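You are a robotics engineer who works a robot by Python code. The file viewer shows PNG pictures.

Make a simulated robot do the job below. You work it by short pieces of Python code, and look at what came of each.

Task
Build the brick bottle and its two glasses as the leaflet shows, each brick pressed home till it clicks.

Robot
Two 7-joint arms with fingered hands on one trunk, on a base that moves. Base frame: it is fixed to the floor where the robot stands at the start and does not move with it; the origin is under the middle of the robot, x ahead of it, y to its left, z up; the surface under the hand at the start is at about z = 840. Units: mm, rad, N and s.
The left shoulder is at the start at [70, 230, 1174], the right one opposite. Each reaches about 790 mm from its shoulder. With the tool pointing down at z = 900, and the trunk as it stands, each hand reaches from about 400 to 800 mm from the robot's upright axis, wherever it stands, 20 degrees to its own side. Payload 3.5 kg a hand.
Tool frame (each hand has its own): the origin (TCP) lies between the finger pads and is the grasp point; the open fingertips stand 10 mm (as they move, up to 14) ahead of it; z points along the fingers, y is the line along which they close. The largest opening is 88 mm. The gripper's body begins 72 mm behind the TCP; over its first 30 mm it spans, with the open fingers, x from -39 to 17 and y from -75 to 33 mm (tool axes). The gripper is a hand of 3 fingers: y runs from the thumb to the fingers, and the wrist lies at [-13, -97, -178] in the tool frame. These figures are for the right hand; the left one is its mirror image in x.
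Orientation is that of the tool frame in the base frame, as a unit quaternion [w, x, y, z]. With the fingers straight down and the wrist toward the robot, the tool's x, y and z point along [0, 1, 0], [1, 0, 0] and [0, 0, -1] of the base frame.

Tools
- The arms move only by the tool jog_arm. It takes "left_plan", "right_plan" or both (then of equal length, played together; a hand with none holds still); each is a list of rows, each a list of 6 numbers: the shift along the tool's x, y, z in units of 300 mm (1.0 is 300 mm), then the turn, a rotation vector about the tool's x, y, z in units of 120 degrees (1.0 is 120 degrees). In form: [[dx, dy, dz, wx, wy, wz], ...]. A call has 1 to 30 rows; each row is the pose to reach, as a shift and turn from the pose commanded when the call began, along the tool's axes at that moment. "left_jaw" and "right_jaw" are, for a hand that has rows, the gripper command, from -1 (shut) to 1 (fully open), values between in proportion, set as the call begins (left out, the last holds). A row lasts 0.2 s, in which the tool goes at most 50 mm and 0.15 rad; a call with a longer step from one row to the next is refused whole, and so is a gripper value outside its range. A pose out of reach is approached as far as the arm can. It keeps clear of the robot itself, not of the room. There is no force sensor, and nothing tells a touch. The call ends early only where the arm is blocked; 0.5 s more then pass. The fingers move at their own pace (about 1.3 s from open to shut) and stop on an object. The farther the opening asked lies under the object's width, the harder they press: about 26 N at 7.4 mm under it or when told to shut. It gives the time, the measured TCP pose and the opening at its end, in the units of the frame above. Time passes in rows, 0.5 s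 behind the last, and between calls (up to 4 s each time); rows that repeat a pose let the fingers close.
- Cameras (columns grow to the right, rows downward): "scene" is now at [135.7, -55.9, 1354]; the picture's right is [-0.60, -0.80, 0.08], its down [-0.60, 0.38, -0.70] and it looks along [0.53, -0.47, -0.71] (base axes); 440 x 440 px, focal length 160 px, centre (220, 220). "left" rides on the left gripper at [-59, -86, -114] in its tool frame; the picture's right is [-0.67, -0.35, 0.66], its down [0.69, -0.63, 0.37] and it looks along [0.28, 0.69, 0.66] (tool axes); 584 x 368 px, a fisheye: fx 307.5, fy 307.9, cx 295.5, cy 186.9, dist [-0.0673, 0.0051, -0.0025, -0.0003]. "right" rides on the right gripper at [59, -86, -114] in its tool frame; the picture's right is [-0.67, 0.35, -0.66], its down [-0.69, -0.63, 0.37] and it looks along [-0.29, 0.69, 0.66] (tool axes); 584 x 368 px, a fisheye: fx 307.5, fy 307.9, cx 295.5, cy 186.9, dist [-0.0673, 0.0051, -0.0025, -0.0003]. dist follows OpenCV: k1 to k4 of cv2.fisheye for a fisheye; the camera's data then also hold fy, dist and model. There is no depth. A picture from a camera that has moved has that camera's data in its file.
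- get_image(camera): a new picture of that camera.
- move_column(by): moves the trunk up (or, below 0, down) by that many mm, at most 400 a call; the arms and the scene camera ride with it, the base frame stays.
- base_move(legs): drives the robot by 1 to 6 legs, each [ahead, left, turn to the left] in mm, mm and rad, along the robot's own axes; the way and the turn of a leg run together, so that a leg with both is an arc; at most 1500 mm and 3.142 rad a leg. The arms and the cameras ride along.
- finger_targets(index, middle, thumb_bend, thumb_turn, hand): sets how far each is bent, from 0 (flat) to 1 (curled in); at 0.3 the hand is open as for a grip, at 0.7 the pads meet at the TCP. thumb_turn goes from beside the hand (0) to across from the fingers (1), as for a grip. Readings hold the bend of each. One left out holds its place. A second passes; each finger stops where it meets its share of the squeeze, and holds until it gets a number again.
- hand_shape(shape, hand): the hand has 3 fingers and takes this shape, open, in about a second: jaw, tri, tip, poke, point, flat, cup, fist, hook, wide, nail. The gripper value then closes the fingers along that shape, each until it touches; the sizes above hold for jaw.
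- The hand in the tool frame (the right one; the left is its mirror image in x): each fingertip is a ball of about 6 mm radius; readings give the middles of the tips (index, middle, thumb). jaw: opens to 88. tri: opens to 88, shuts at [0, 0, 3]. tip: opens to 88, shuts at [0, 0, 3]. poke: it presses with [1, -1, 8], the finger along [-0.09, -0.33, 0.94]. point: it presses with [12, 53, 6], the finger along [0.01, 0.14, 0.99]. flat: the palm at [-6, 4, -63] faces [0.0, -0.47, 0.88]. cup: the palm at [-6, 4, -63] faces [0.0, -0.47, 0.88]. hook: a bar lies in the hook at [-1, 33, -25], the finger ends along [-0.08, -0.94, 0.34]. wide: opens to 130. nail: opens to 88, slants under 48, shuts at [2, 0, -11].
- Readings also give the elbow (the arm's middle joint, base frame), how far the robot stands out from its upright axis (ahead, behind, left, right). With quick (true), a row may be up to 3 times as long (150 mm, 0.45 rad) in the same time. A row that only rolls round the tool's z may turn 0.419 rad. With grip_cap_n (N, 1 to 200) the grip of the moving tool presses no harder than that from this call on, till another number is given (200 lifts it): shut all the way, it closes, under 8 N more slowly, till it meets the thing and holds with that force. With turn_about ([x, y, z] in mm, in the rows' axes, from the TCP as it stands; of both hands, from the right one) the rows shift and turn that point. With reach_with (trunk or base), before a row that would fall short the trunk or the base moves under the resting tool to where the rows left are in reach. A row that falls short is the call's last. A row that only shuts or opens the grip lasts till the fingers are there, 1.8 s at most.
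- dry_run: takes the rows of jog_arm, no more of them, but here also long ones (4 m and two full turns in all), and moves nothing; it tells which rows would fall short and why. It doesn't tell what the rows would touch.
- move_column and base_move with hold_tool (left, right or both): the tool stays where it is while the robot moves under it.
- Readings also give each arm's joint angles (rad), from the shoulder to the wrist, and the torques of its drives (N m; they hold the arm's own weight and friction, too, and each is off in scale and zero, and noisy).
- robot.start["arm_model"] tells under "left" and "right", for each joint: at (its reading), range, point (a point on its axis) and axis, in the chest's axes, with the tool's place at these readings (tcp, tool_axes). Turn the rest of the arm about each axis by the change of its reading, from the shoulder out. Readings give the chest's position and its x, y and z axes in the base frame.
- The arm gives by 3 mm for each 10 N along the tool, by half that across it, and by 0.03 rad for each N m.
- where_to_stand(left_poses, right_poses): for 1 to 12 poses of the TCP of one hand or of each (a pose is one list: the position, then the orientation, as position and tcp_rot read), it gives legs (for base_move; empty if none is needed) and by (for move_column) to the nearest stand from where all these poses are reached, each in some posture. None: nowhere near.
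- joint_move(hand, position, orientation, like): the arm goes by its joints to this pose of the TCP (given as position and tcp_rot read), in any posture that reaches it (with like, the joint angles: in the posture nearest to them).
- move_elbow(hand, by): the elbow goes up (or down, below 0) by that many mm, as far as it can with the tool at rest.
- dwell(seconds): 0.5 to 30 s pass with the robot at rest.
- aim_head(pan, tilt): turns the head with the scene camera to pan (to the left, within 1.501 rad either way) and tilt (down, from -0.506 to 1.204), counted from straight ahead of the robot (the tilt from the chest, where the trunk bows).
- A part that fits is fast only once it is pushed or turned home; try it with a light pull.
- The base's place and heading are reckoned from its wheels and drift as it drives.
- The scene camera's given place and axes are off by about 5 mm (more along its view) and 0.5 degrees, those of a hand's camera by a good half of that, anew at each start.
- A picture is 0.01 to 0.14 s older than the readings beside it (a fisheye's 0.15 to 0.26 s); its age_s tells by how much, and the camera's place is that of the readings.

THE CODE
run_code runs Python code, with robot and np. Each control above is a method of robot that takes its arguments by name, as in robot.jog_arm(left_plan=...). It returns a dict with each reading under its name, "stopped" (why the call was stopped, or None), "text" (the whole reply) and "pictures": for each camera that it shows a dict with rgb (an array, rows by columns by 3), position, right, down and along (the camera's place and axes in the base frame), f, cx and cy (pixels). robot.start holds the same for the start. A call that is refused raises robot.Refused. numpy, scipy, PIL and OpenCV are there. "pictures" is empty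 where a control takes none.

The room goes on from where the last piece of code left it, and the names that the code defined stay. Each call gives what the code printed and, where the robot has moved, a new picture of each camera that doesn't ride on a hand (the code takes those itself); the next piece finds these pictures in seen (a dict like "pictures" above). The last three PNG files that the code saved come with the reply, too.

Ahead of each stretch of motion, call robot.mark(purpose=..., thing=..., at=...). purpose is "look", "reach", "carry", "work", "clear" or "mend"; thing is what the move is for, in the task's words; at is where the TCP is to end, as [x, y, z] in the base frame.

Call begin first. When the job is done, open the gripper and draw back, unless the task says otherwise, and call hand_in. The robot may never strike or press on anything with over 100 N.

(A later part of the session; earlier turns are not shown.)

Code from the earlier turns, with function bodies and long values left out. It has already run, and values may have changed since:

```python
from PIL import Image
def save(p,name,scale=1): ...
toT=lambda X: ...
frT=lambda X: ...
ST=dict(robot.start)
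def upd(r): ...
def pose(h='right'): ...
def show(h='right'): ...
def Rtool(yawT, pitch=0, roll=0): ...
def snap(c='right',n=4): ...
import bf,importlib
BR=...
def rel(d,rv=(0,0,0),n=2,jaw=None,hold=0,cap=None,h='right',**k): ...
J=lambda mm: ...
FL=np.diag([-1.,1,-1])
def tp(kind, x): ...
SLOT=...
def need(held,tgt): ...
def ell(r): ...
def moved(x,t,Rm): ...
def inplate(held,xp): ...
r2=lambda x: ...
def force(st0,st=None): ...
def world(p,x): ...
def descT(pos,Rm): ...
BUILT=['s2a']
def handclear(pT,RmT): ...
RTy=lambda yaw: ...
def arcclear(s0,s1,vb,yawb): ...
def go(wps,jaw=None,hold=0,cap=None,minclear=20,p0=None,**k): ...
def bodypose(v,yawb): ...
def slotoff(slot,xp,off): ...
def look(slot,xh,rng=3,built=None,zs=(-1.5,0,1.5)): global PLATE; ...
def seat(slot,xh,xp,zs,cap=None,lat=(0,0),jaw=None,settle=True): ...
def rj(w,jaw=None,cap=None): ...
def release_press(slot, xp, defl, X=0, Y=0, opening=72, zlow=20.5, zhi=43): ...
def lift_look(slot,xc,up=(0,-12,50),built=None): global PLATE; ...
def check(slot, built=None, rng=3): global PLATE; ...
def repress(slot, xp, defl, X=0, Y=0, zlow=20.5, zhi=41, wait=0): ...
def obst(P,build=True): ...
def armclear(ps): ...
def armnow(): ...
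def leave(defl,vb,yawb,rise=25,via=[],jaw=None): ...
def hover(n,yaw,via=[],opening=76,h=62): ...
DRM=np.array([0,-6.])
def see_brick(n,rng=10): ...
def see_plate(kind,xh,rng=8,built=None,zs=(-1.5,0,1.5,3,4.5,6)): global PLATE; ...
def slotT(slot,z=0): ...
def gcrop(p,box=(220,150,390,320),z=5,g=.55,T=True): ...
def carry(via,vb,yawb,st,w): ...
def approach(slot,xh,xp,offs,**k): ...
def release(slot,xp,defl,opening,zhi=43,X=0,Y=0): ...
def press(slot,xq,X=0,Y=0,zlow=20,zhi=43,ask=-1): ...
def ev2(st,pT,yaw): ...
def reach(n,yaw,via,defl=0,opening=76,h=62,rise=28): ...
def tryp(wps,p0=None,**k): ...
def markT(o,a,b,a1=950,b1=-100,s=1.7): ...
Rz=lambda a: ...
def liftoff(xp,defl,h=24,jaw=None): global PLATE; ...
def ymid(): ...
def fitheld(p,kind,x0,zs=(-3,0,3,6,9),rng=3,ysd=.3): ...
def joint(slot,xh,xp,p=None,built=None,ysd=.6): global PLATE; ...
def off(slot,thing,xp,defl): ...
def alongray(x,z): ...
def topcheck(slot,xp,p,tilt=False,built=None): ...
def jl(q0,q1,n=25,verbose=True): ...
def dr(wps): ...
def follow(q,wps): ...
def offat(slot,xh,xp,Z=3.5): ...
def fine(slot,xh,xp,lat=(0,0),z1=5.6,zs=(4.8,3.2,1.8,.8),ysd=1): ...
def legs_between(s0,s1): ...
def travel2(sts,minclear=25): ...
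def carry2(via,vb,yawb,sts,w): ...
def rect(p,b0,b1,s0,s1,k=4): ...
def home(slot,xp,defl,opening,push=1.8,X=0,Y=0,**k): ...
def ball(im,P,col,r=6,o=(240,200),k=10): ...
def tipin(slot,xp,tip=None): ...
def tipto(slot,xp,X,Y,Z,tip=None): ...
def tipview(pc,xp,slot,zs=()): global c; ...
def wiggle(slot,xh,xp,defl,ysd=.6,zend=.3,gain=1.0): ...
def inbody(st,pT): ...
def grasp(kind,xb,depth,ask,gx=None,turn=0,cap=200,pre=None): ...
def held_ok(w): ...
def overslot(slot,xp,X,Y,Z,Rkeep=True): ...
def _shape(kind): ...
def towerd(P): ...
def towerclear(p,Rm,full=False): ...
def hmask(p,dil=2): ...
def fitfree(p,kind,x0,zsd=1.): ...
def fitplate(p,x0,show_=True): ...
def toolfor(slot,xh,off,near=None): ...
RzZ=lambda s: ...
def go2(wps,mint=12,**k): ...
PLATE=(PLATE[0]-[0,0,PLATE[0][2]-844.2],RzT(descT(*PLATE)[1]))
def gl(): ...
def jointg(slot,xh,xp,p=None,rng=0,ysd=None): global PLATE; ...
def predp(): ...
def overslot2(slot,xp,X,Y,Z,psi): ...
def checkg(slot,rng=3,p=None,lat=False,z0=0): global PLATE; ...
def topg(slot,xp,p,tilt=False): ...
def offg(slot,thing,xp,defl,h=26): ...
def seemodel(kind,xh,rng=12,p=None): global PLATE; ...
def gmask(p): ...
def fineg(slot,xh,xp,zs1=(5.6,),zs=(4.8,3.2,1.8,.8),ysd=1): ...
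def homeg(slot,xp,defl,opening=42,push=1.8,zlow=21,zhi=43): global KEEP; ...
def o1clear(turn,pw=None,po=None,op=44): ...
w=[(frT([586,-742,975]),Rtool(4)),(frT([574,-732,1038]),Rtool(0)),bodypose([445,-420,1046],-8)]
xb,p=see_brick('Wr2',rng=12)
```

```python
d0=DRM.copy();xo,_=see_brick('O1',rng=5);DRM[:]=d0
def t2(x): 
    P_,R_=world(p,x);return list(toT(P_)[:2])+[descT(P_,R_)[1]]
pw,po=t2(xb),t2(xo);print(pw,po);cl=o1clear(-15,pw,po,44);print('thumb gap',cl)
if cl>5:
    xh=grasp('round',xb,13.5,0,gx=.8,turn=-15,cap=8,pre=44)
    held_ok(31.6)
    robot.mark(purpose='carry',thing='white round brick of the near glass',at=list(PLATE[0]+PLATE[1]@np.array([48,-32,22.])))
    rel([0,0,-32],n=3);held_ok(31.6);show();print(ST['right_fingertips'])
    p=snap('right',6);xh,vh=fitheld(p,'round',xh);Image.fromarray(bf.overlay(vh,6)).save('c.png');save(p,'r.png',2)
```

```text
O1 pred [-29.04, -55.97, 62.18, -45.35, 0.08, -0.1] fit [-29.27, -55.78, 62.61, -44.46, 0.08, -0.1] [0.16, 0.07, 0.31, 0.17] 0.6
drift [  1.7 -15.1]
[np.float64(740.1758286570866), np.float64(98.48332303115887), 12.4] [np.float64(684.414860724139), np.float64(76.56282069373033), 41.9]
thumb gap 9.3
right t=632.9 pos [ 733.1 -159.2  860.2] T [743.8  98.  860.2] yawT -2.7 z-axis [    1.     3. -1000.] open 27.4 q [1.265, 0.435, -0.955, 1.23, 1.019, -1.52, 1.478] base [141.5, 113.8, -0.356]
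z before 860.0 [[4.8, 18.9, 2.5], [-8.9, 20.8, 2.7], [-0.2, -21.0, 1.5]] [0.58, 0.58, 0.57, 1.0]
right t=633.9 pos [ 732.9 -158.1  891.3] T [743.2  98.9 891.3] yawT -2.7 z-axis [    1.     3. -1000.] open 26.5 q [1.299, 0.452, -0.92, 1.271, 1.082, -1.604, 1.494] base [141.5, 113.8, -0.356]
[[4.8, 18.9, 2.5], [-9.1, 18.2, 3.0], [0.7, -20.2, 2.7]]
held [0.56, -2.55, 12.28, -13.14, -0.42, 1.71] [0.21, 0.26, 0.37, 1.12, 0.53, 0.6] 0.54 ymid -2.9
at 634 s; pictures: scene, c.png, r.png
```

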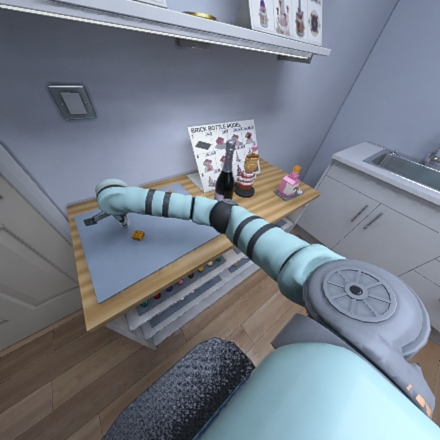

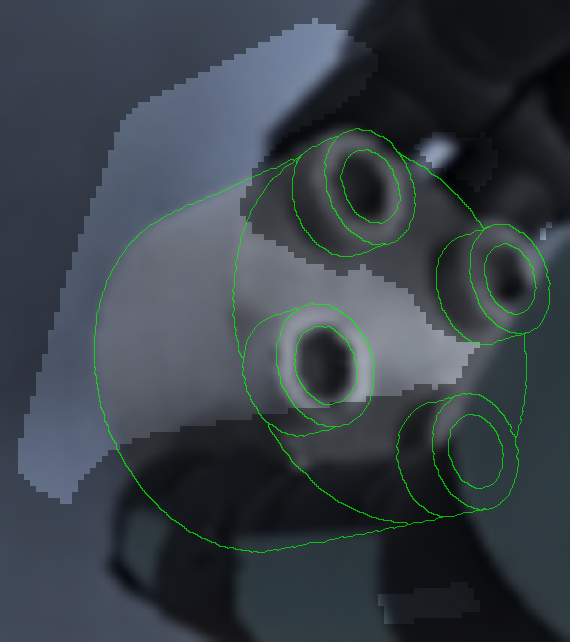

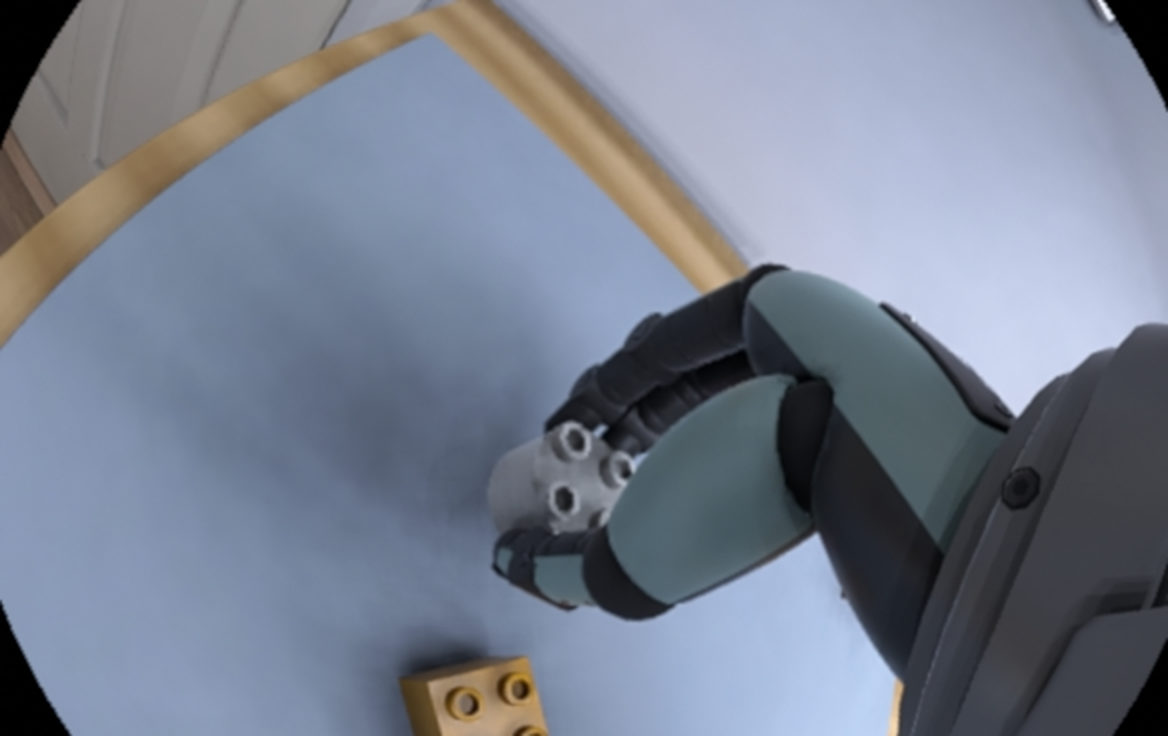

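```python
BR.pop('Wr2',None)
go([(frT([690,50,965]),Rtool(-4)),(frT([570,-150,1030]),Rtool(-8)),bodypose([445,-420,1052],-14)]);held_ok(31.6)
travel2([(90,-265,0)]);show();held_ok(31.6)
upd(robot.dwell(seconds=.5));p=snap('right',6);save(p,'r.png',2)
xp,cst=seemodel('round',xh,p=p,rng=14)
w=[toolfor('s9n',xh,(16,0,175),near=pose()[1]),toolfor('s9n',xh,(14,0,105),near=pose()[1]),toolfor('s9n',xh,(4,0,36),near=pose()[1])]
print([toT(a[0]) for a in w]);tryp(w)
```

```text
rows 13 clear 62 elbow [ 187.8 -384.4 1173.1]
right t=637.6 pos [ 413.2 -436.3 1052.7] T [ 536.4 -271.  1052.7] yawT -14.6 z-axis [   -4.    -0. -1000.] open 24.0 q [0.082, 1.689, 0.358, 2.073, 1.801, -1.569, 1.3] base [141.5, 113.8, -0.356]
legs [[-2.35, -419.95, 0.01]] now [  92.6 -255.4   -0.2] clear 46
right t=640.8 pos [ 274.4 -820.3 1053.9] T [ 535.5 -679.3 1053.9] yawT -14.1 z-axis [   -5.     2. -1000.] open 24.0 q [0.082, 1.689, 0.358, 2.075, 1.801, -1.569, 1.302] base [0.8, -271.7, -0.348]
plate pred [-4.23, 22.72, 210.68, -10.77, -0.28, 0.11] fit [-4.1, 21.35, 209.66, -10.53, -0.25, 0.03] [0.04, 0.04, 0.11, 0.03, 0.02, 0.02] 0.49
world ([555.71, -688.21, 844.76], -3.6)
[array([ 522.1, -750.5, 1038.6]), array([ 522.3, -748.7,  968.6]), array([ 523. , -738.9,  899.6])]
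7 clear 202 every row is in reach
at 641 s; pictures: scene, r.png, c.png
```

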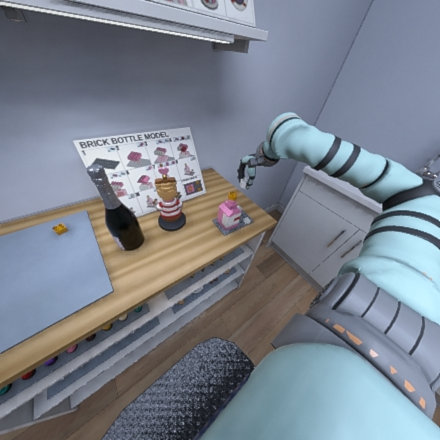

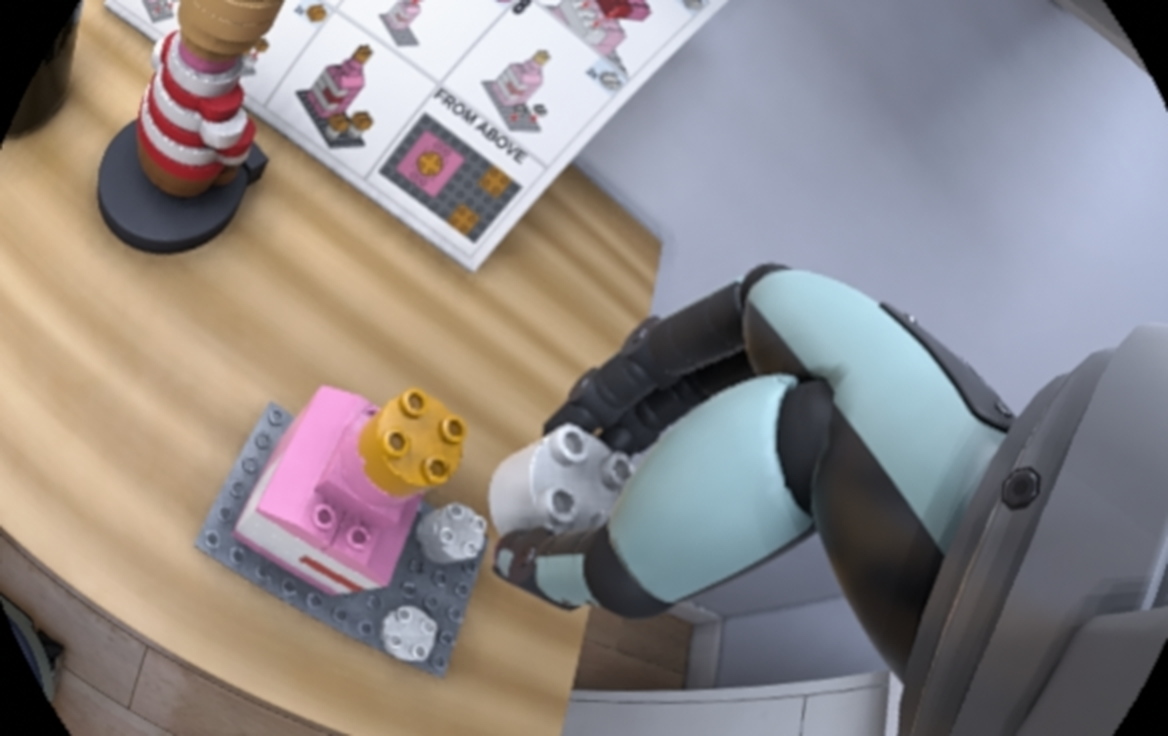

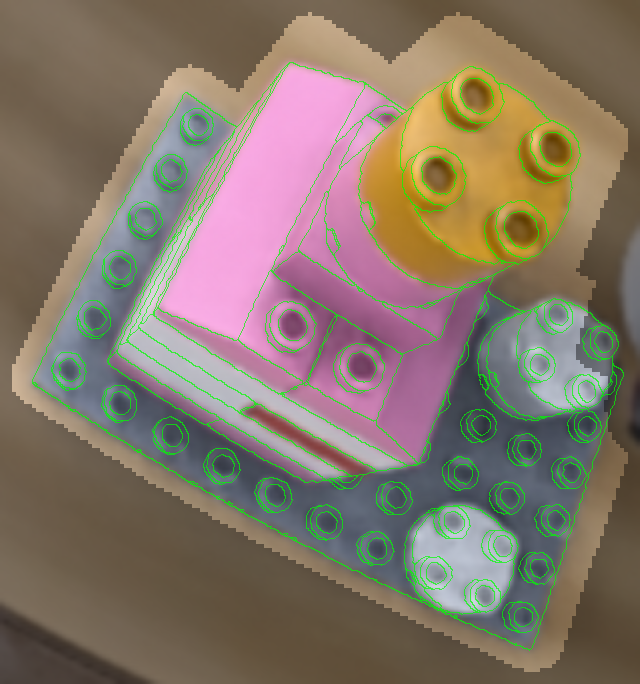

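```python
go2(w,mint=20);upd(robot.dwell(seconds=.5));held_ok(31.6)
KEEP=np.array([(440,290),(500,215),(560,175),(640,190),(720,280),(850,320),(860,400),(820,480),(770,570),(735,630),(690,660),(540,668),(470,635),(300,640),(230,690),(230,400)])/9+[219.5,189.5]
xh,xp,pc=jointg('s9n',xh,predp(),rng=4,ysd=1);print(towerclear(*pose()),ST['right_fingertips'])
Image.fromarray(pc['rgb'][190:310,220:340]).resize((1080,1080),Image.BICUBIC).save('z.png')
```

```text
tower clear (43, 0)
rows 7 clear 202 elbow [ 151.  -787.1 1031.5]
right t=643.7 pos [ 243.3 -874.3  898.5] T [ 524.5 -740.6  898.5] yawT -16.9 z-axis [  -21.   -22. -1000.] open 26.9 q [-0.049, 1.223, 0.265, 2.025, 1.316, -1.485, 1.072] base [0.8, -271.6, -0.348]
joint held [-1.97, -1.33, 14.34, -15.46, -0.2, -1.67] [0.09, 0.2, 0.2, 0.15, 0.17, 0.2] plate [60.46, 14.0, 52.81, -13.26, 0.02, 1.63] 0.43 ([555.2, -687.64, 844.73], -3.5) | off slot [8.15, 3.01, 33.83] [2.18, -0.54, -3.26]
44.35794754376089 [[5.5, 18.0, 3.6], [-9.3, 19.6, 2.3], [-0.3, -19.9, 1.4]]
at 644 s; pictures: scene, c.png, z.png
```

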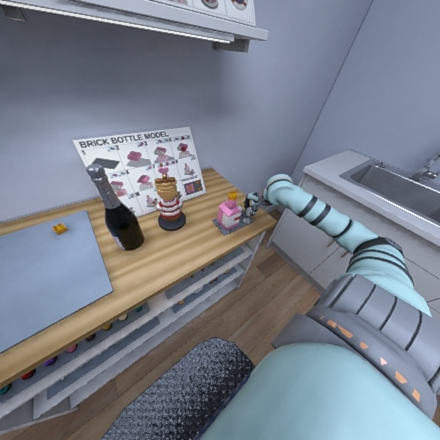

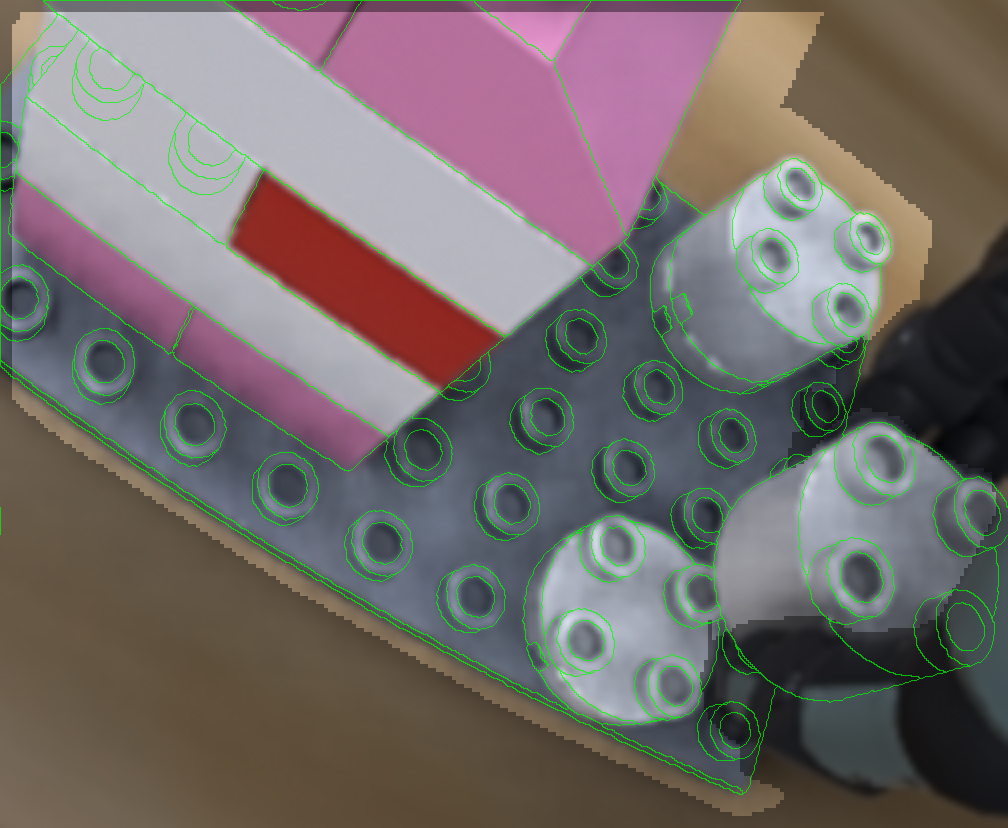

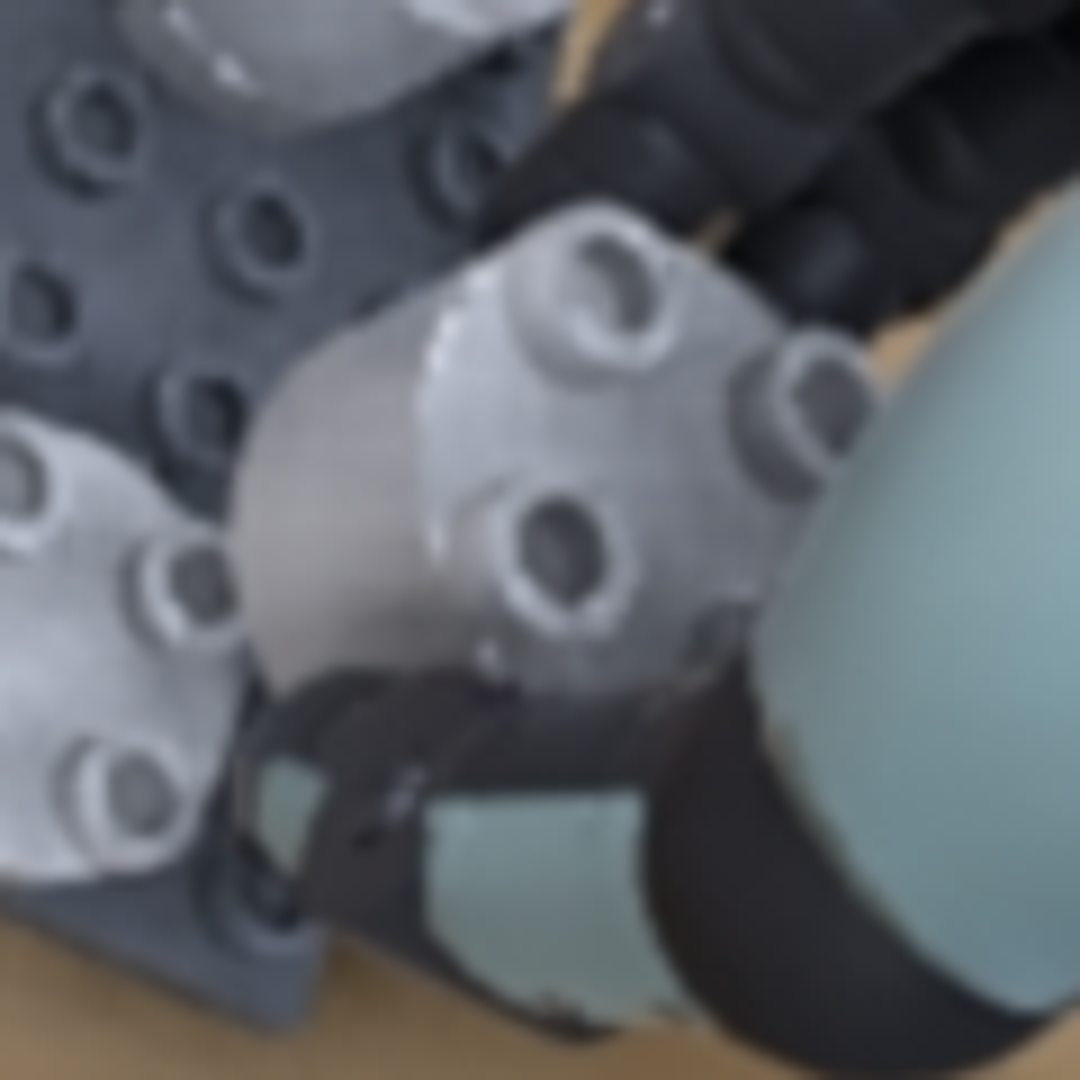

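```python
xc=approach('s9n',xh,xp,[(1,0,20),(0,0,9)]);xh,xp,pc=jointg('s9n',xh,xc,rng=2,ysd=1);print(ST['right_fingertips'],towerclear(*pose()),toT(ST['right_elbow']));offat('s9n',xh,xp,9)
```

```text
right t=645.6 pos [ 242.2 -866.   873.4] T [ 520.7 -733.2  873.4] yawT -19.1 z-axis [    7.    28. -1000.] open 27.0 q [-0.065, 1.168, 0.237, 2.026, 1.264, -1.45, 1.105] base [0.8, -271.6, -0.348]
joint held [-1.93, -1.67, 14.02, -15.55, -0.06, -1.84] [0.12, 0.21, 0.22, 0.16, 0.2, 0.24] plate [52.48, 18.35, 31.96, -15.51, -0.6, -1.5] 0.43 ([555.11, -687.8, 842.46], -3.4) | off slot [-0.44, -1.79, 10.31] [0.05, -0.6, -0.19]
[[5.5, 18.0, 3.6], [-9.3, 19.6, 2.3], [-0.3, -19.9, 1.4]] 36.82220135175758 [ 145.2 -780.9 1014.4]
at Z=9.0 [0.45, -1.05, 9.0]
at 646 s; pictures: scene, c.png
```

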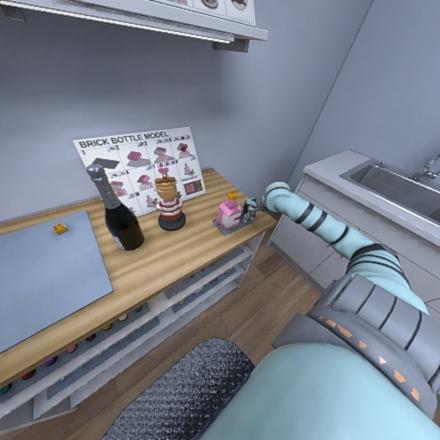

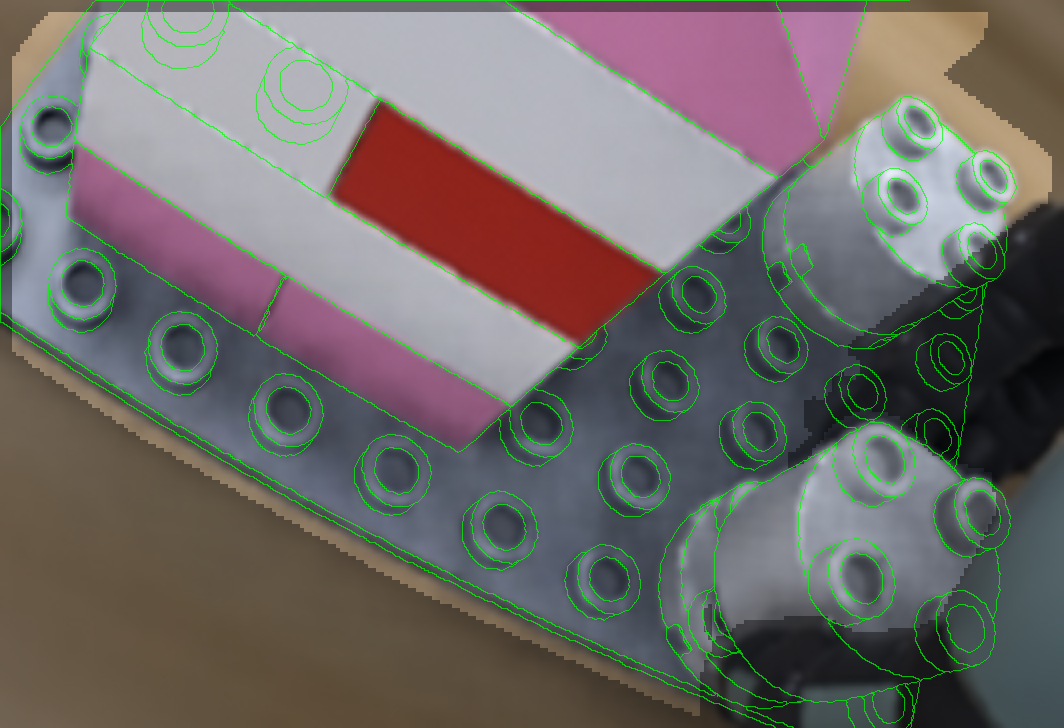

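```python
robot.mark(purpose='work',thing='white round brick of the near glass',at=list(toolfor('s9n',xh,(0,0,0),near=pose()[1])[0]))
xh,xp,defl,pc=fineg('s9n',xh,xp,zs1=(7.5,5.6))
```

```text
right t=646.8 pos [ 243.7 -867.1  868.6] T [ 522.4 -733.7  868.6] yawT -18.9 z-axis [   17.    26. -1000.] open 25.8 q [-0.065, 1.148, 0.232, 2.018, 1.239, -1.428, 1.089] base [0.8, -271.6, -0.348]
F [-1.   0.7  0.4] [[5.5, 18.0, 3.6], [-9.3, 19.6, 2.3], [0.7, -19.1, 2.6]]
joint held [-1.08, -2.42, 13.48, -13.88, -0.02, -1.7] [0.16, 0.26, 0.26, 0.15, 0.19, 0.24] plate [52.45, 16.2, 27.21, -15.48, -0.06, -1.85] 0.42 ([555.57, -688.32, 842.97], -3.5) | off slot [-0.98, -0.33, 5.62] [-1.59, 0.01, 0.15]
at Z=5.6 [-0.97, -0.32, 5.6]
right t=648.5 pos [ 243.6 -867.1  865.9] T [ 522.3 -733.7  865.9] yawT -17.4 z-axis [   21.    17. -1000.] open 26.0 q [-0.07, 1.141, 0.234, 2.009, 1.23, -1.398, 1.042] base [0.8, -271.6, -0.348]
F [-1.6 -1.1 -3.1] [[5.5, 18.0, 3.6], [-9.3, 18.4, 2.3], [1.1, -20.3, 2.7]]
joint held [-1.52, -2.58, 12.67, -14.32, 0.69, -1.75] [0.16, 0.27, 0.27, 0.19, 0.23, 0.27] plate [52.27, 17.2, 24.73, -14.54, 0.43, -1.65] 0.42 ([555.08, -688.17, 843.45], -3.0) | off slot [-0.61, -0.82, 3.96] [-0.21, -0.27, -0.04]
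deflection 2.4479207987173943
at Z=3.5 [-0.3, -0.54, 3.5]
at 648 s; pictures: scene, c.png
```

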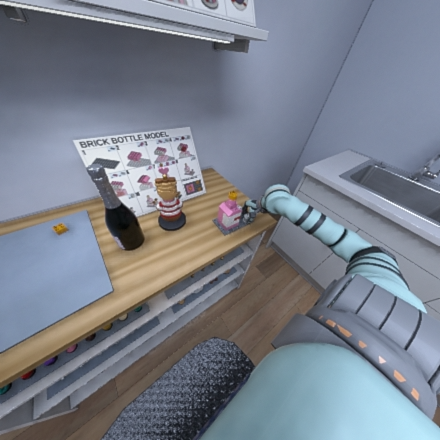

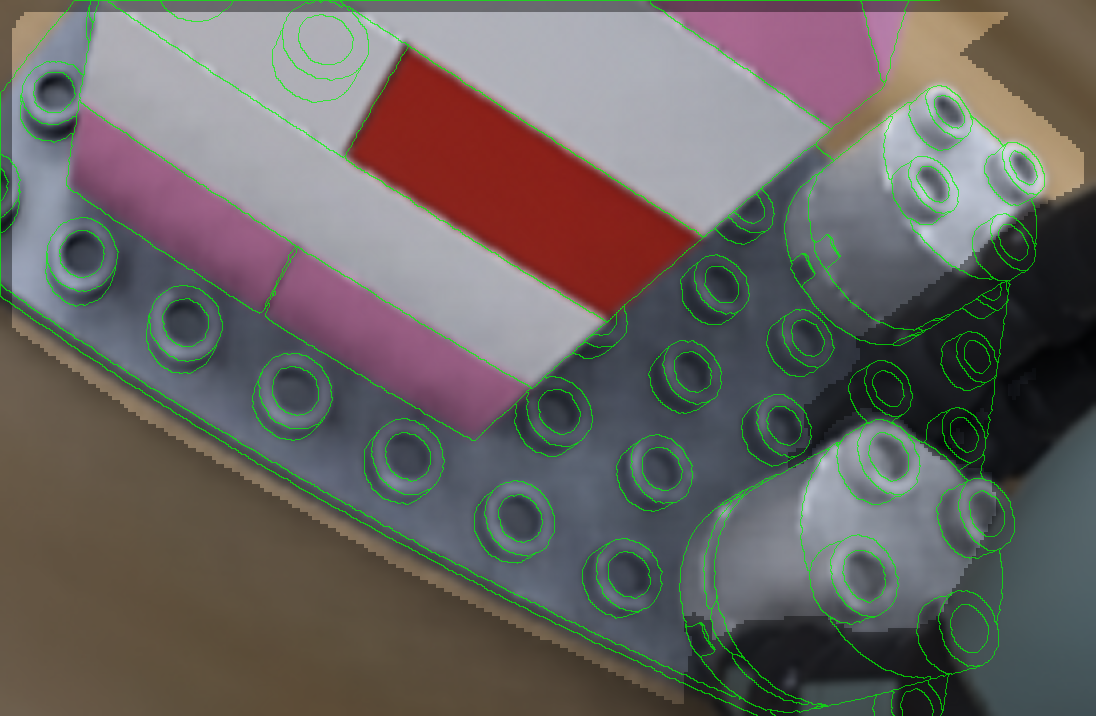

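```python
def wiggleg(slot,xh,xp,defl,ysd=1,zend=.3,gain=1.0):
    o,_,_=offat(slot,xh,xp);xq=np.array(xp);xq[2]-=defl;k=SLOT[slot][0];e=(1-gain)*o[:2]
    w=[need(tp(k,xh),slotoff(slot,xq,t)) for t in[(o[0],o[1],o[2]-.6),(e[0],e[1],o[2]-.6),(e[0],e[1],o[2]-1.8),(e[0]*.5,e[1]*.5,o[2]-3.5+zend)]]
    rj(w);upd(robot.dwell(seconds=.5));xc=moved(xq,*w[-1])
    xh,xp,pc=jointg(slot,xh,xp,ysd=ysd);defl=xp[2]-xc[2];offat(slot,xh,xp);print('deflection',defl);return xh,xp,defl,pc
xh,xp,defl,pc=wiggleg('s9n',xh,xp,defl)
```

```text
at Z=3.5 [-0.3, -0.54, 3.5]
joint held [-1.59, -2.22, 12.27, -14.38, -0.06, -1.7] [0.17, 0.28, 0.27, 0.21, 0.24, 0.29] plate [52.3, 17.07, 24.23, -14.84, 0.46, -1.62] 0.43 ([556.87, -689.02, 844.08], -2.6) | off slot [-0.57, -0.62, 3.87] [-0.47, 0.47, -0.21]
at Z=3.5 [-0.31, -0.39, 3.5]
deflection 2.5116207915391726
at 650 s; pictures: scene, c.png
```

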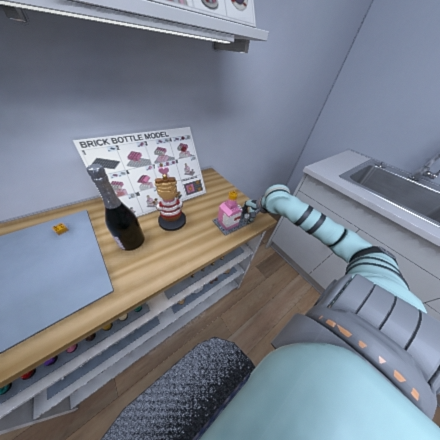

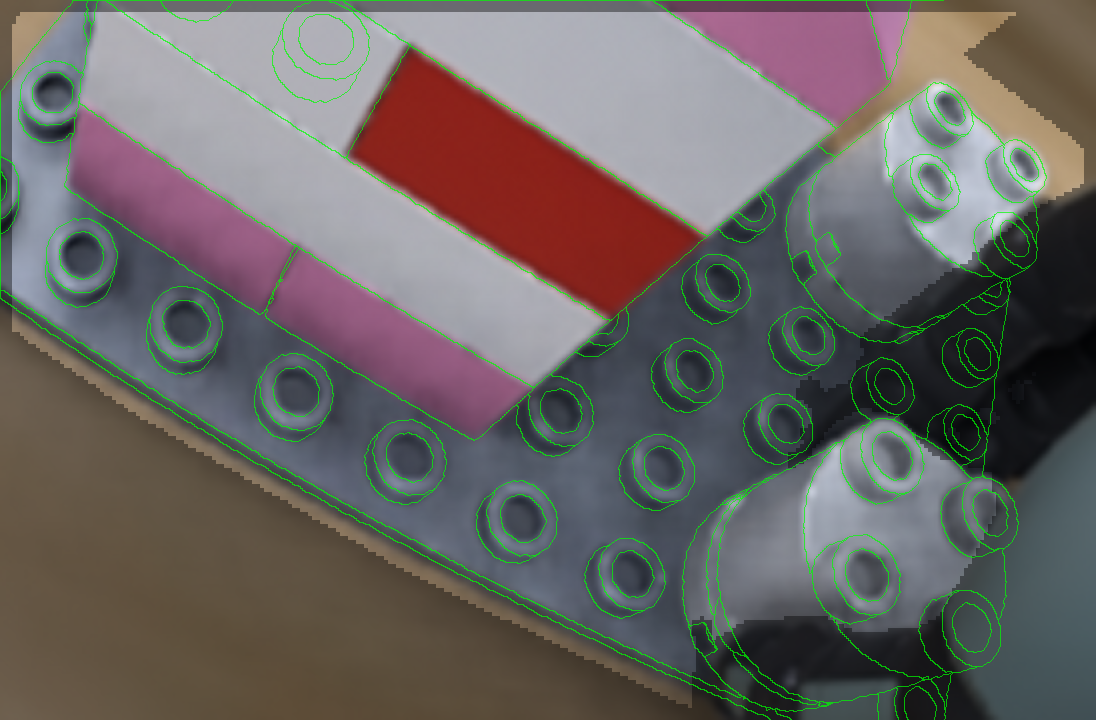

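```python
def letgo(slot,xp,defl,opening=42,push=1.5,zhi=43):
    global KEEP
    if push: rel([0,0,push],n=1)
    xq=release(slot,xp,defl+push,opening,zhi=zhi);KEEP=None
    xq,pc=checkg(slot,z0=3);topg(slot,xq,pc);return xq,pc
def pressg(slot,xq,zlow=21,zhi=43):
    rel([0,0,0],n=1,jaw=-1,cap=200);print('shut to',ST['right_opening'],ST['right_fingertips'])
    if ST['right_opening']>6: upd(robot.dwell(seconds=.5));print('shut to',ST['right_opening'],ST['right_fingertips'])
    w=[overslot(slot,xq,0,0,z) for z in [zhi-5,zhi-11,(zhi-11+zlow)/2-1,zlow]]
    st0=dict(ST);rj(w);upd(robot.dwell(seconds=.5));show();print('F',force(st0));xc=moved(xq,*w[-1])
    xp,pc=checkg(slot);defl=xp[2]-xc[2];topg(slot,xp,pc);print('deflection',defl,'TCP over slot',r2(inplate(('22',np.array([1.0,-1,0]),FL),xp)[0]-SLOT[slot][1:4]),ST['right_fingertips'],towerclear(*pose()))
    return xp,defl,pc
xq,pc=letgo('s9n',xp,defl)
```

```text
plate pred [55.99, 18.92, 49.33, -14.51, -0.21, -0.42] fit [54.41, 17.68, 50.11, -14.28, 0.11, -0.74] 0.45 world ([555.21, -690.16, 843.3], -2.8)
s9n height 2.92 tilt about X 0.64 about Y -0.88 [0.06, 0.11, 0.1]
s9n top height [2.52] [0.04]
at 652 s; pictures: scene, c.png, r.png
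```

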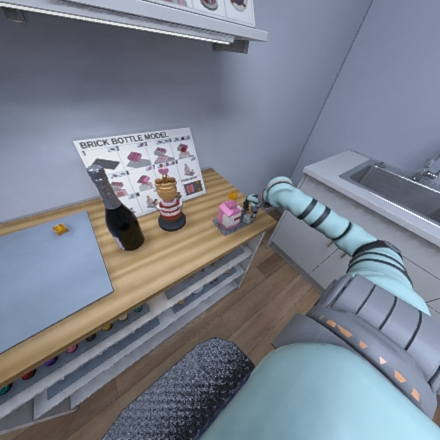

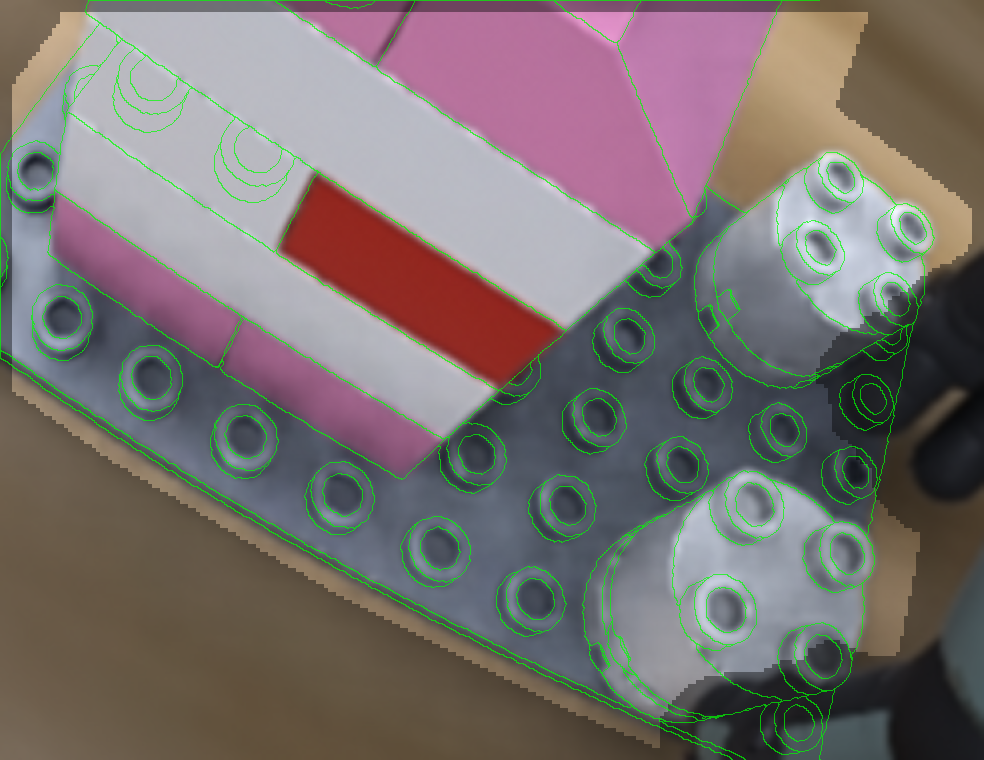

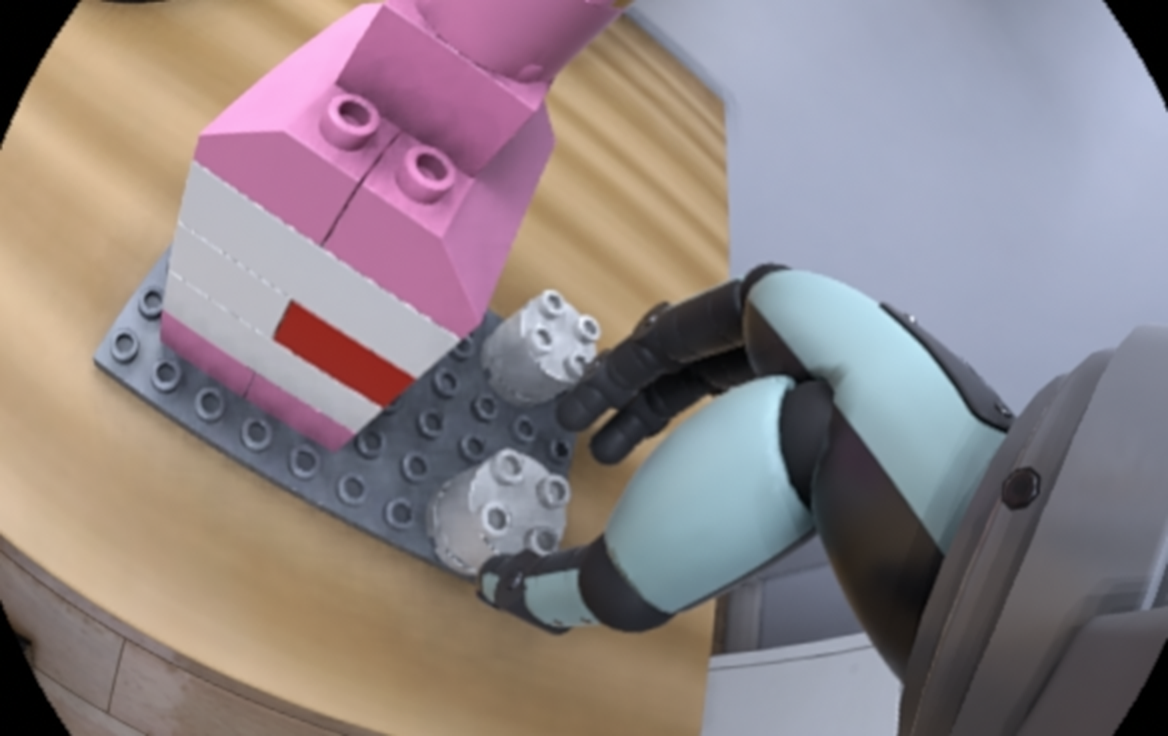

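```python
xp,defl,pc=pressg('s9n',xq)
```

```text
shut to 0.1 [[6.0, 1.5, 2.9], [-10.5, 1.3, 3.4], [-0.6, -3.2, 3.4]]
right t=655.6 pos [ 242.8 -869.3  883. ] T [ 522.3 -736.1  883. ] yawT -17.0 z-axis [   -5.   -21. -1000.] open 0.1 q [-0.052, 1.175, 0.237, 2.019, 1.251, -1.45, 1.058] base [0.8, -271.6, -0.348]
F [ -3.    0.3 -18.8]
plate pred [54.12, 17.66, 39.25, -14.23, 0.79, 0.63] fit [55.67, 17.47, 38.63, -14.46, 0.55, 1.05] 0.43 world ([555.48, -688.61, 843.89], -2.6)
s9n height 1.31 tilt about X 1.89 about Y -2.38 [0.28, 0.29, 0.34]
s9n top height [-0.33] [0.17]
deflection 11.256795646027026 TCP over slot [-0.48, 0.25, 33.06] [[4.5, -1.3, 1.5], [-10.0, 1.1, 1.4], [-1.1, 1.5, 0.0]] 37.1512269884824
at 656 s; pictures: scene, c.png, r.png
```

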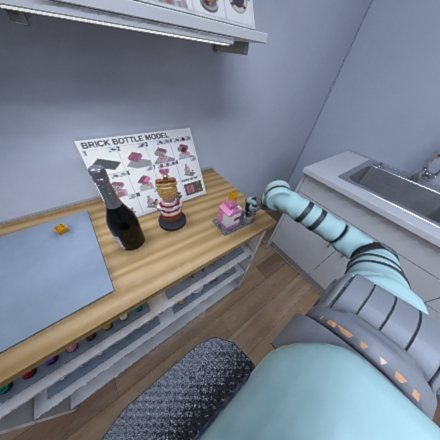

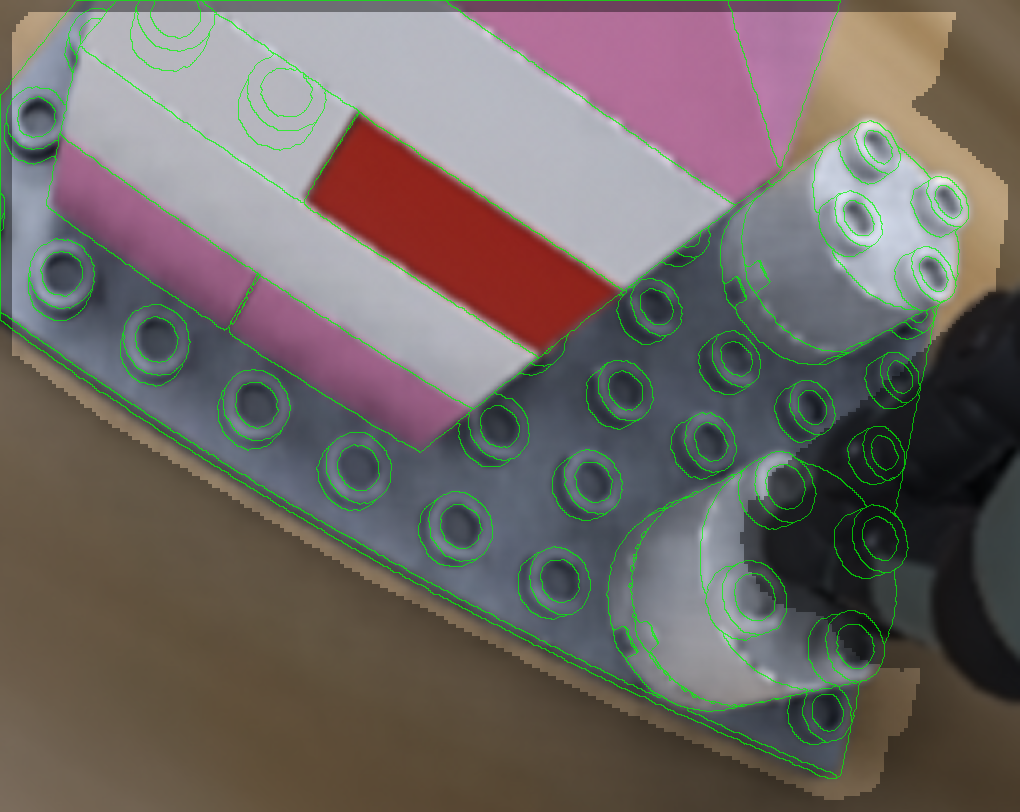

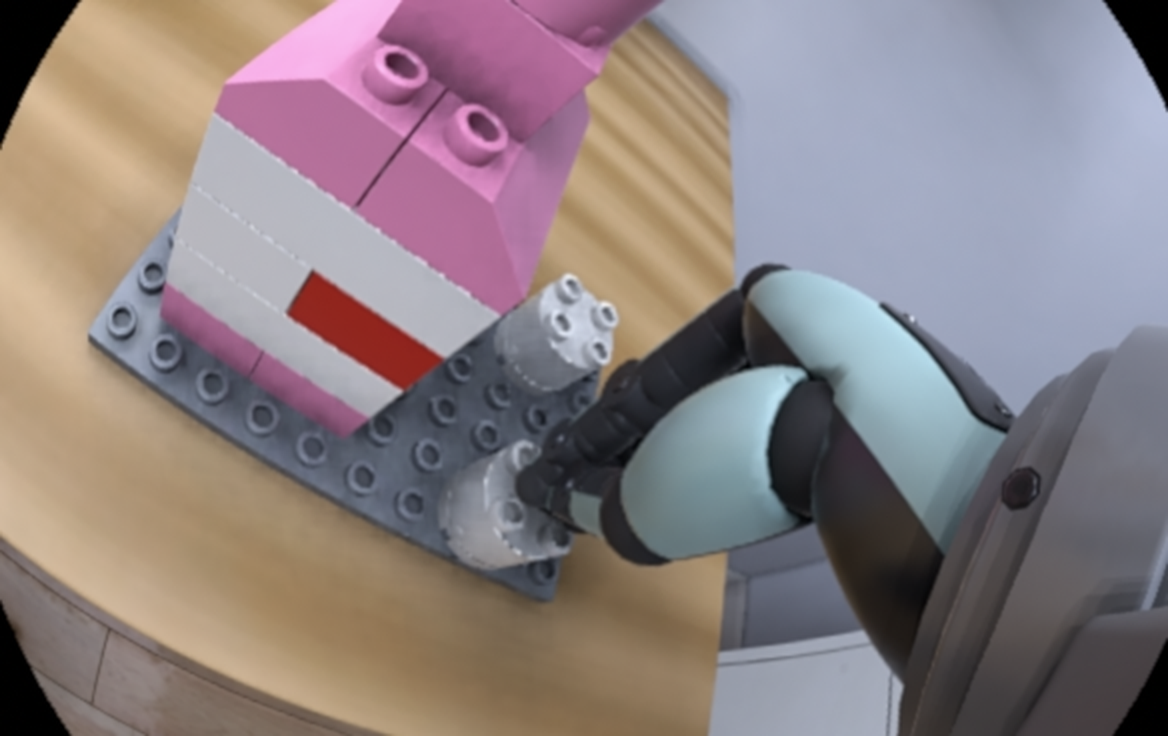

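```python
xp,pc=offg('s9n','white round brick of the near glass',xp,defl)
xh_=[1.3,-1.6,13.5,0,0,0]
print([towerclear(*toolfor('s10f',xh_,(0,0,z)),True) for z in(0,10,20,30,45,70,100)],[towerclear(*toolfor('s10n',xh_,(0,0,z)),True) for z in(0,20,45,70)])
for st in[(132,185,22),(125,210,24),(115,190,18),(100,170,10),(132,150,10),(140,130,0),(135,230,26)]:
    print(st,np.round(inbody(st,[851,-120,850])),[ev2(st,[851,-120,860],y)[:2] for y in(18,-72)],handclear(np.array([851,-120,860.]),RTy(18)))
```

```text
plate pred [57.22, 16.58, 65.31, -14.49, 0.04, 0.49] fit [56.62, 17.63, 64.61, -14.43, 0.02, 0.62] 0.43 world ([556.32, -689.49, 844.61], -2.7)
s9n height 0.34 tilt about X 0.56 about Y -0.96 [0.11, 0.14, 0.13]
s9n top height [-0.33] [0.05]
plate moved [0.49, -1.11, 0.71] [[4.5, -1.3, 1.5], [-9.5, 0.8, 2.6], [-1.1, 1.5, 0.0]] [0.72, 0.72, 0.73, 1.0]
[(16, 17), (17, 17), (21, 17), (26, 17), (37, 17), (47, 2), (56, 7)] [(31, 5), (34, 3), (37, 0), (43, 0)]
(132, 185, 22) [ 552. -552.  850.] [(np.float64(1.17), 50), (np.float64(0.84), 130)] 79.20245676671811
(125, 210, 24) [ 529. -597.  850.] [(np.float64(1.09), 58), (np.float64(0.91), 137)] 79.20245676671811
(115, 190, 18) [ 604. -522.  850.] [(np.float64(0.97), 58), (np.float64(0.74), 137)] 79.20245676671811
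(100, 170, 10) [ 689. -416.  850.] [(np.float64(0.62), 68), (-1, -1)] 79.20245676671811
(132, 150, 10) [ 661. -391.  850.] [(np.float64(0.99), 47), (np.float64(0.56), 137)] 79.20245676671811
(140, 130, 0) [ 711. -250.  850.] [(np.float64(0.74), 53), (-1, -1)] 79.20245676671811
(135, 230, 26) [ 490. -628.  850.] [(np.float64(1.13), 62), (np.float64(0.9), 137)] 79.20245676671811
at 657 s; pictures: scene, c.png, r.png
```

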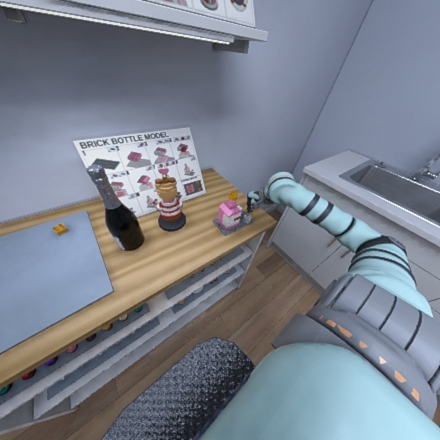

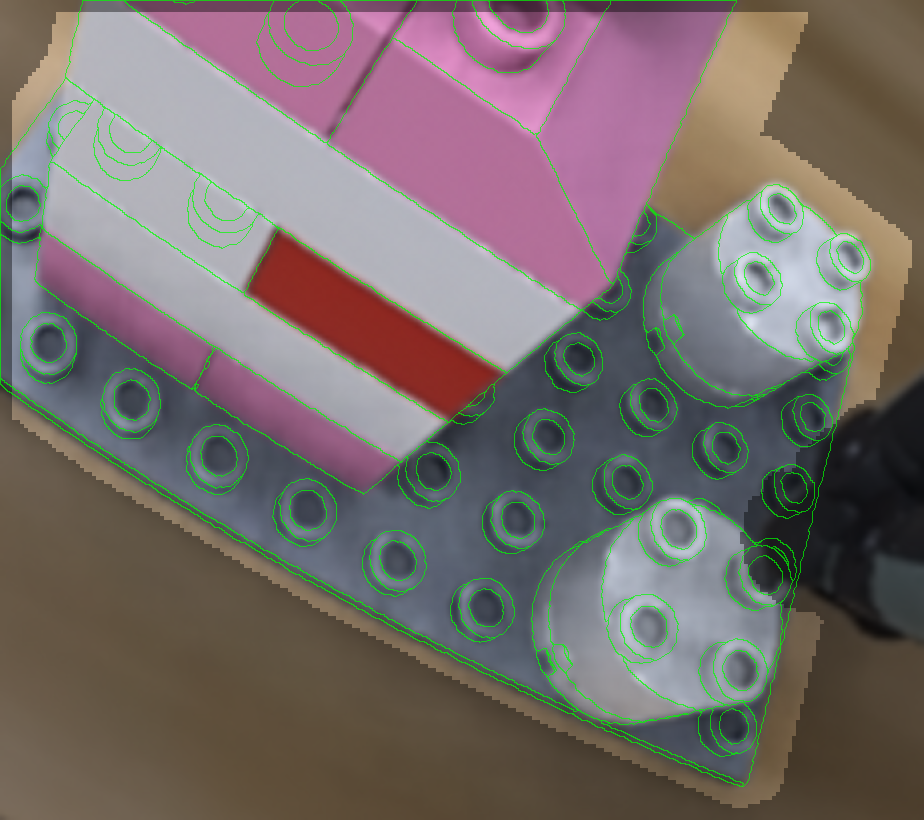

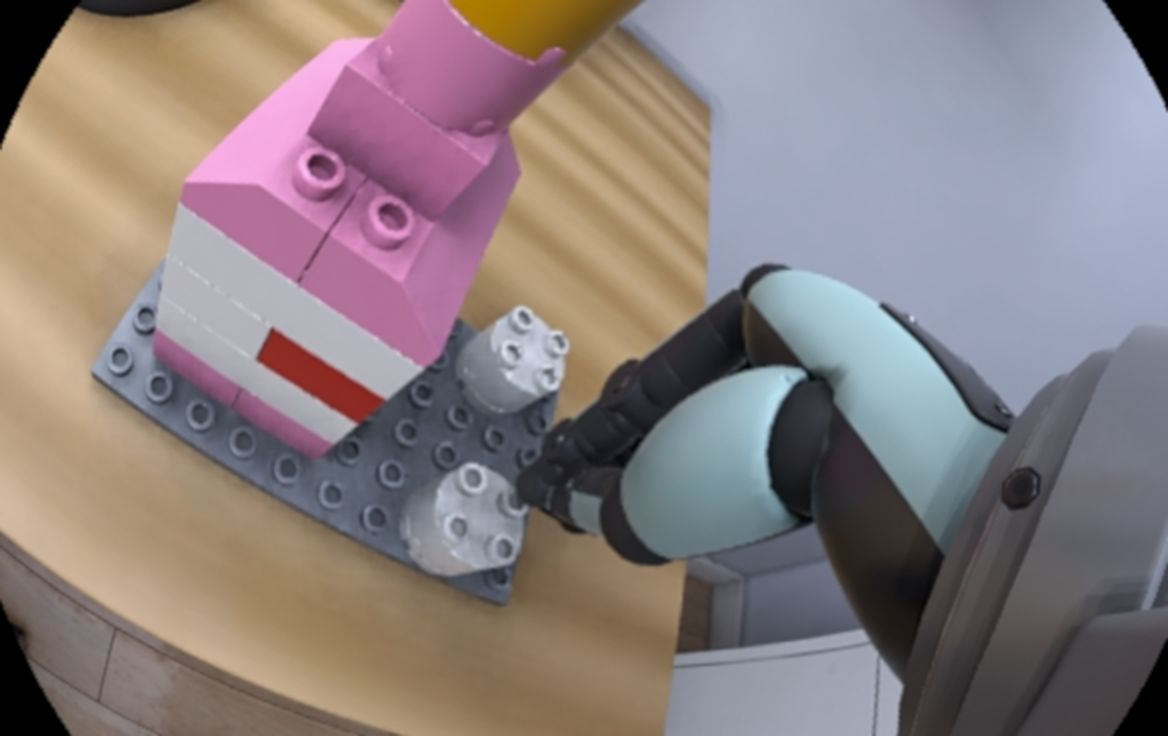

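```python
BUILT.append('s9n')
robot.mark(purpose='reach',thing='orange brick of the far glass',at=list(frT([685,78,859])))
w=[(frT([526,-744,975]),Rtool(-14)),(frT([528,-734,1038]),Rtool(-10)),bodypose([445,-420,1046],-6)]
go2(w,jaw=J(76),mint=20);print(ST['right_fingertips'])
travel2([(92,165,0)]);DRM[:]=[2,-13]
hover('O1',42,via=[(frT([565,-150,1030]),Rtool(2)),(frT([650,30,965]),Rtool(30))],opening=60)
xb,p=see_brick('O1',rng=12)
```

```text
tower clear (33, 0)
rows 7 clear 175 elbow [ 187.  -798.8 1150.9]
right t=658.9 pos [ 276.1 -817.4 1042.7] T [ 536.1 -676.  1042.7] yawT -6.4 z-axis [    1.    -2. -1000.] open 77.0 q [0.093, 1.599, 0.358, 2.075, 1.792, -1.552, 1.129] base [0.8, -271.6, -0.348]
[[5.2, 44.0, 4.2], [-9.1, 43.7, 3.4], [-0.5, -45.2, 3.0]]
legs [[-1.23, 420.34, 0.0]] now [ 85.7 148.    0. ] clear 44
rows 12 clear 68 elbow [ 418.8 -189.8 1019.2]
right t=664.8 pos [ 671.3 -154.4  908.1] T [684.   81.6 908.1] yawT 41.9 z-axis [    2.     3. -1000.] open 61.8 q [1.107, 0.616, -0.688, 1.518, 1.401, -1.447, 0.562] base [130.6, 110.1, -0.344]
arm clear 186
O1 pred [-2.84, -2.31, 63.05, -0.94, 0.15, -0.19] fit [-4.89, -6.59, 63.41, 0.11, 0.15, -0.19] [0.09, 0.13, 0.24, 0.13] 0.46
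drift [  0.2 -17.4]
at 665 s; pictures: scene, r.png, c.png
```

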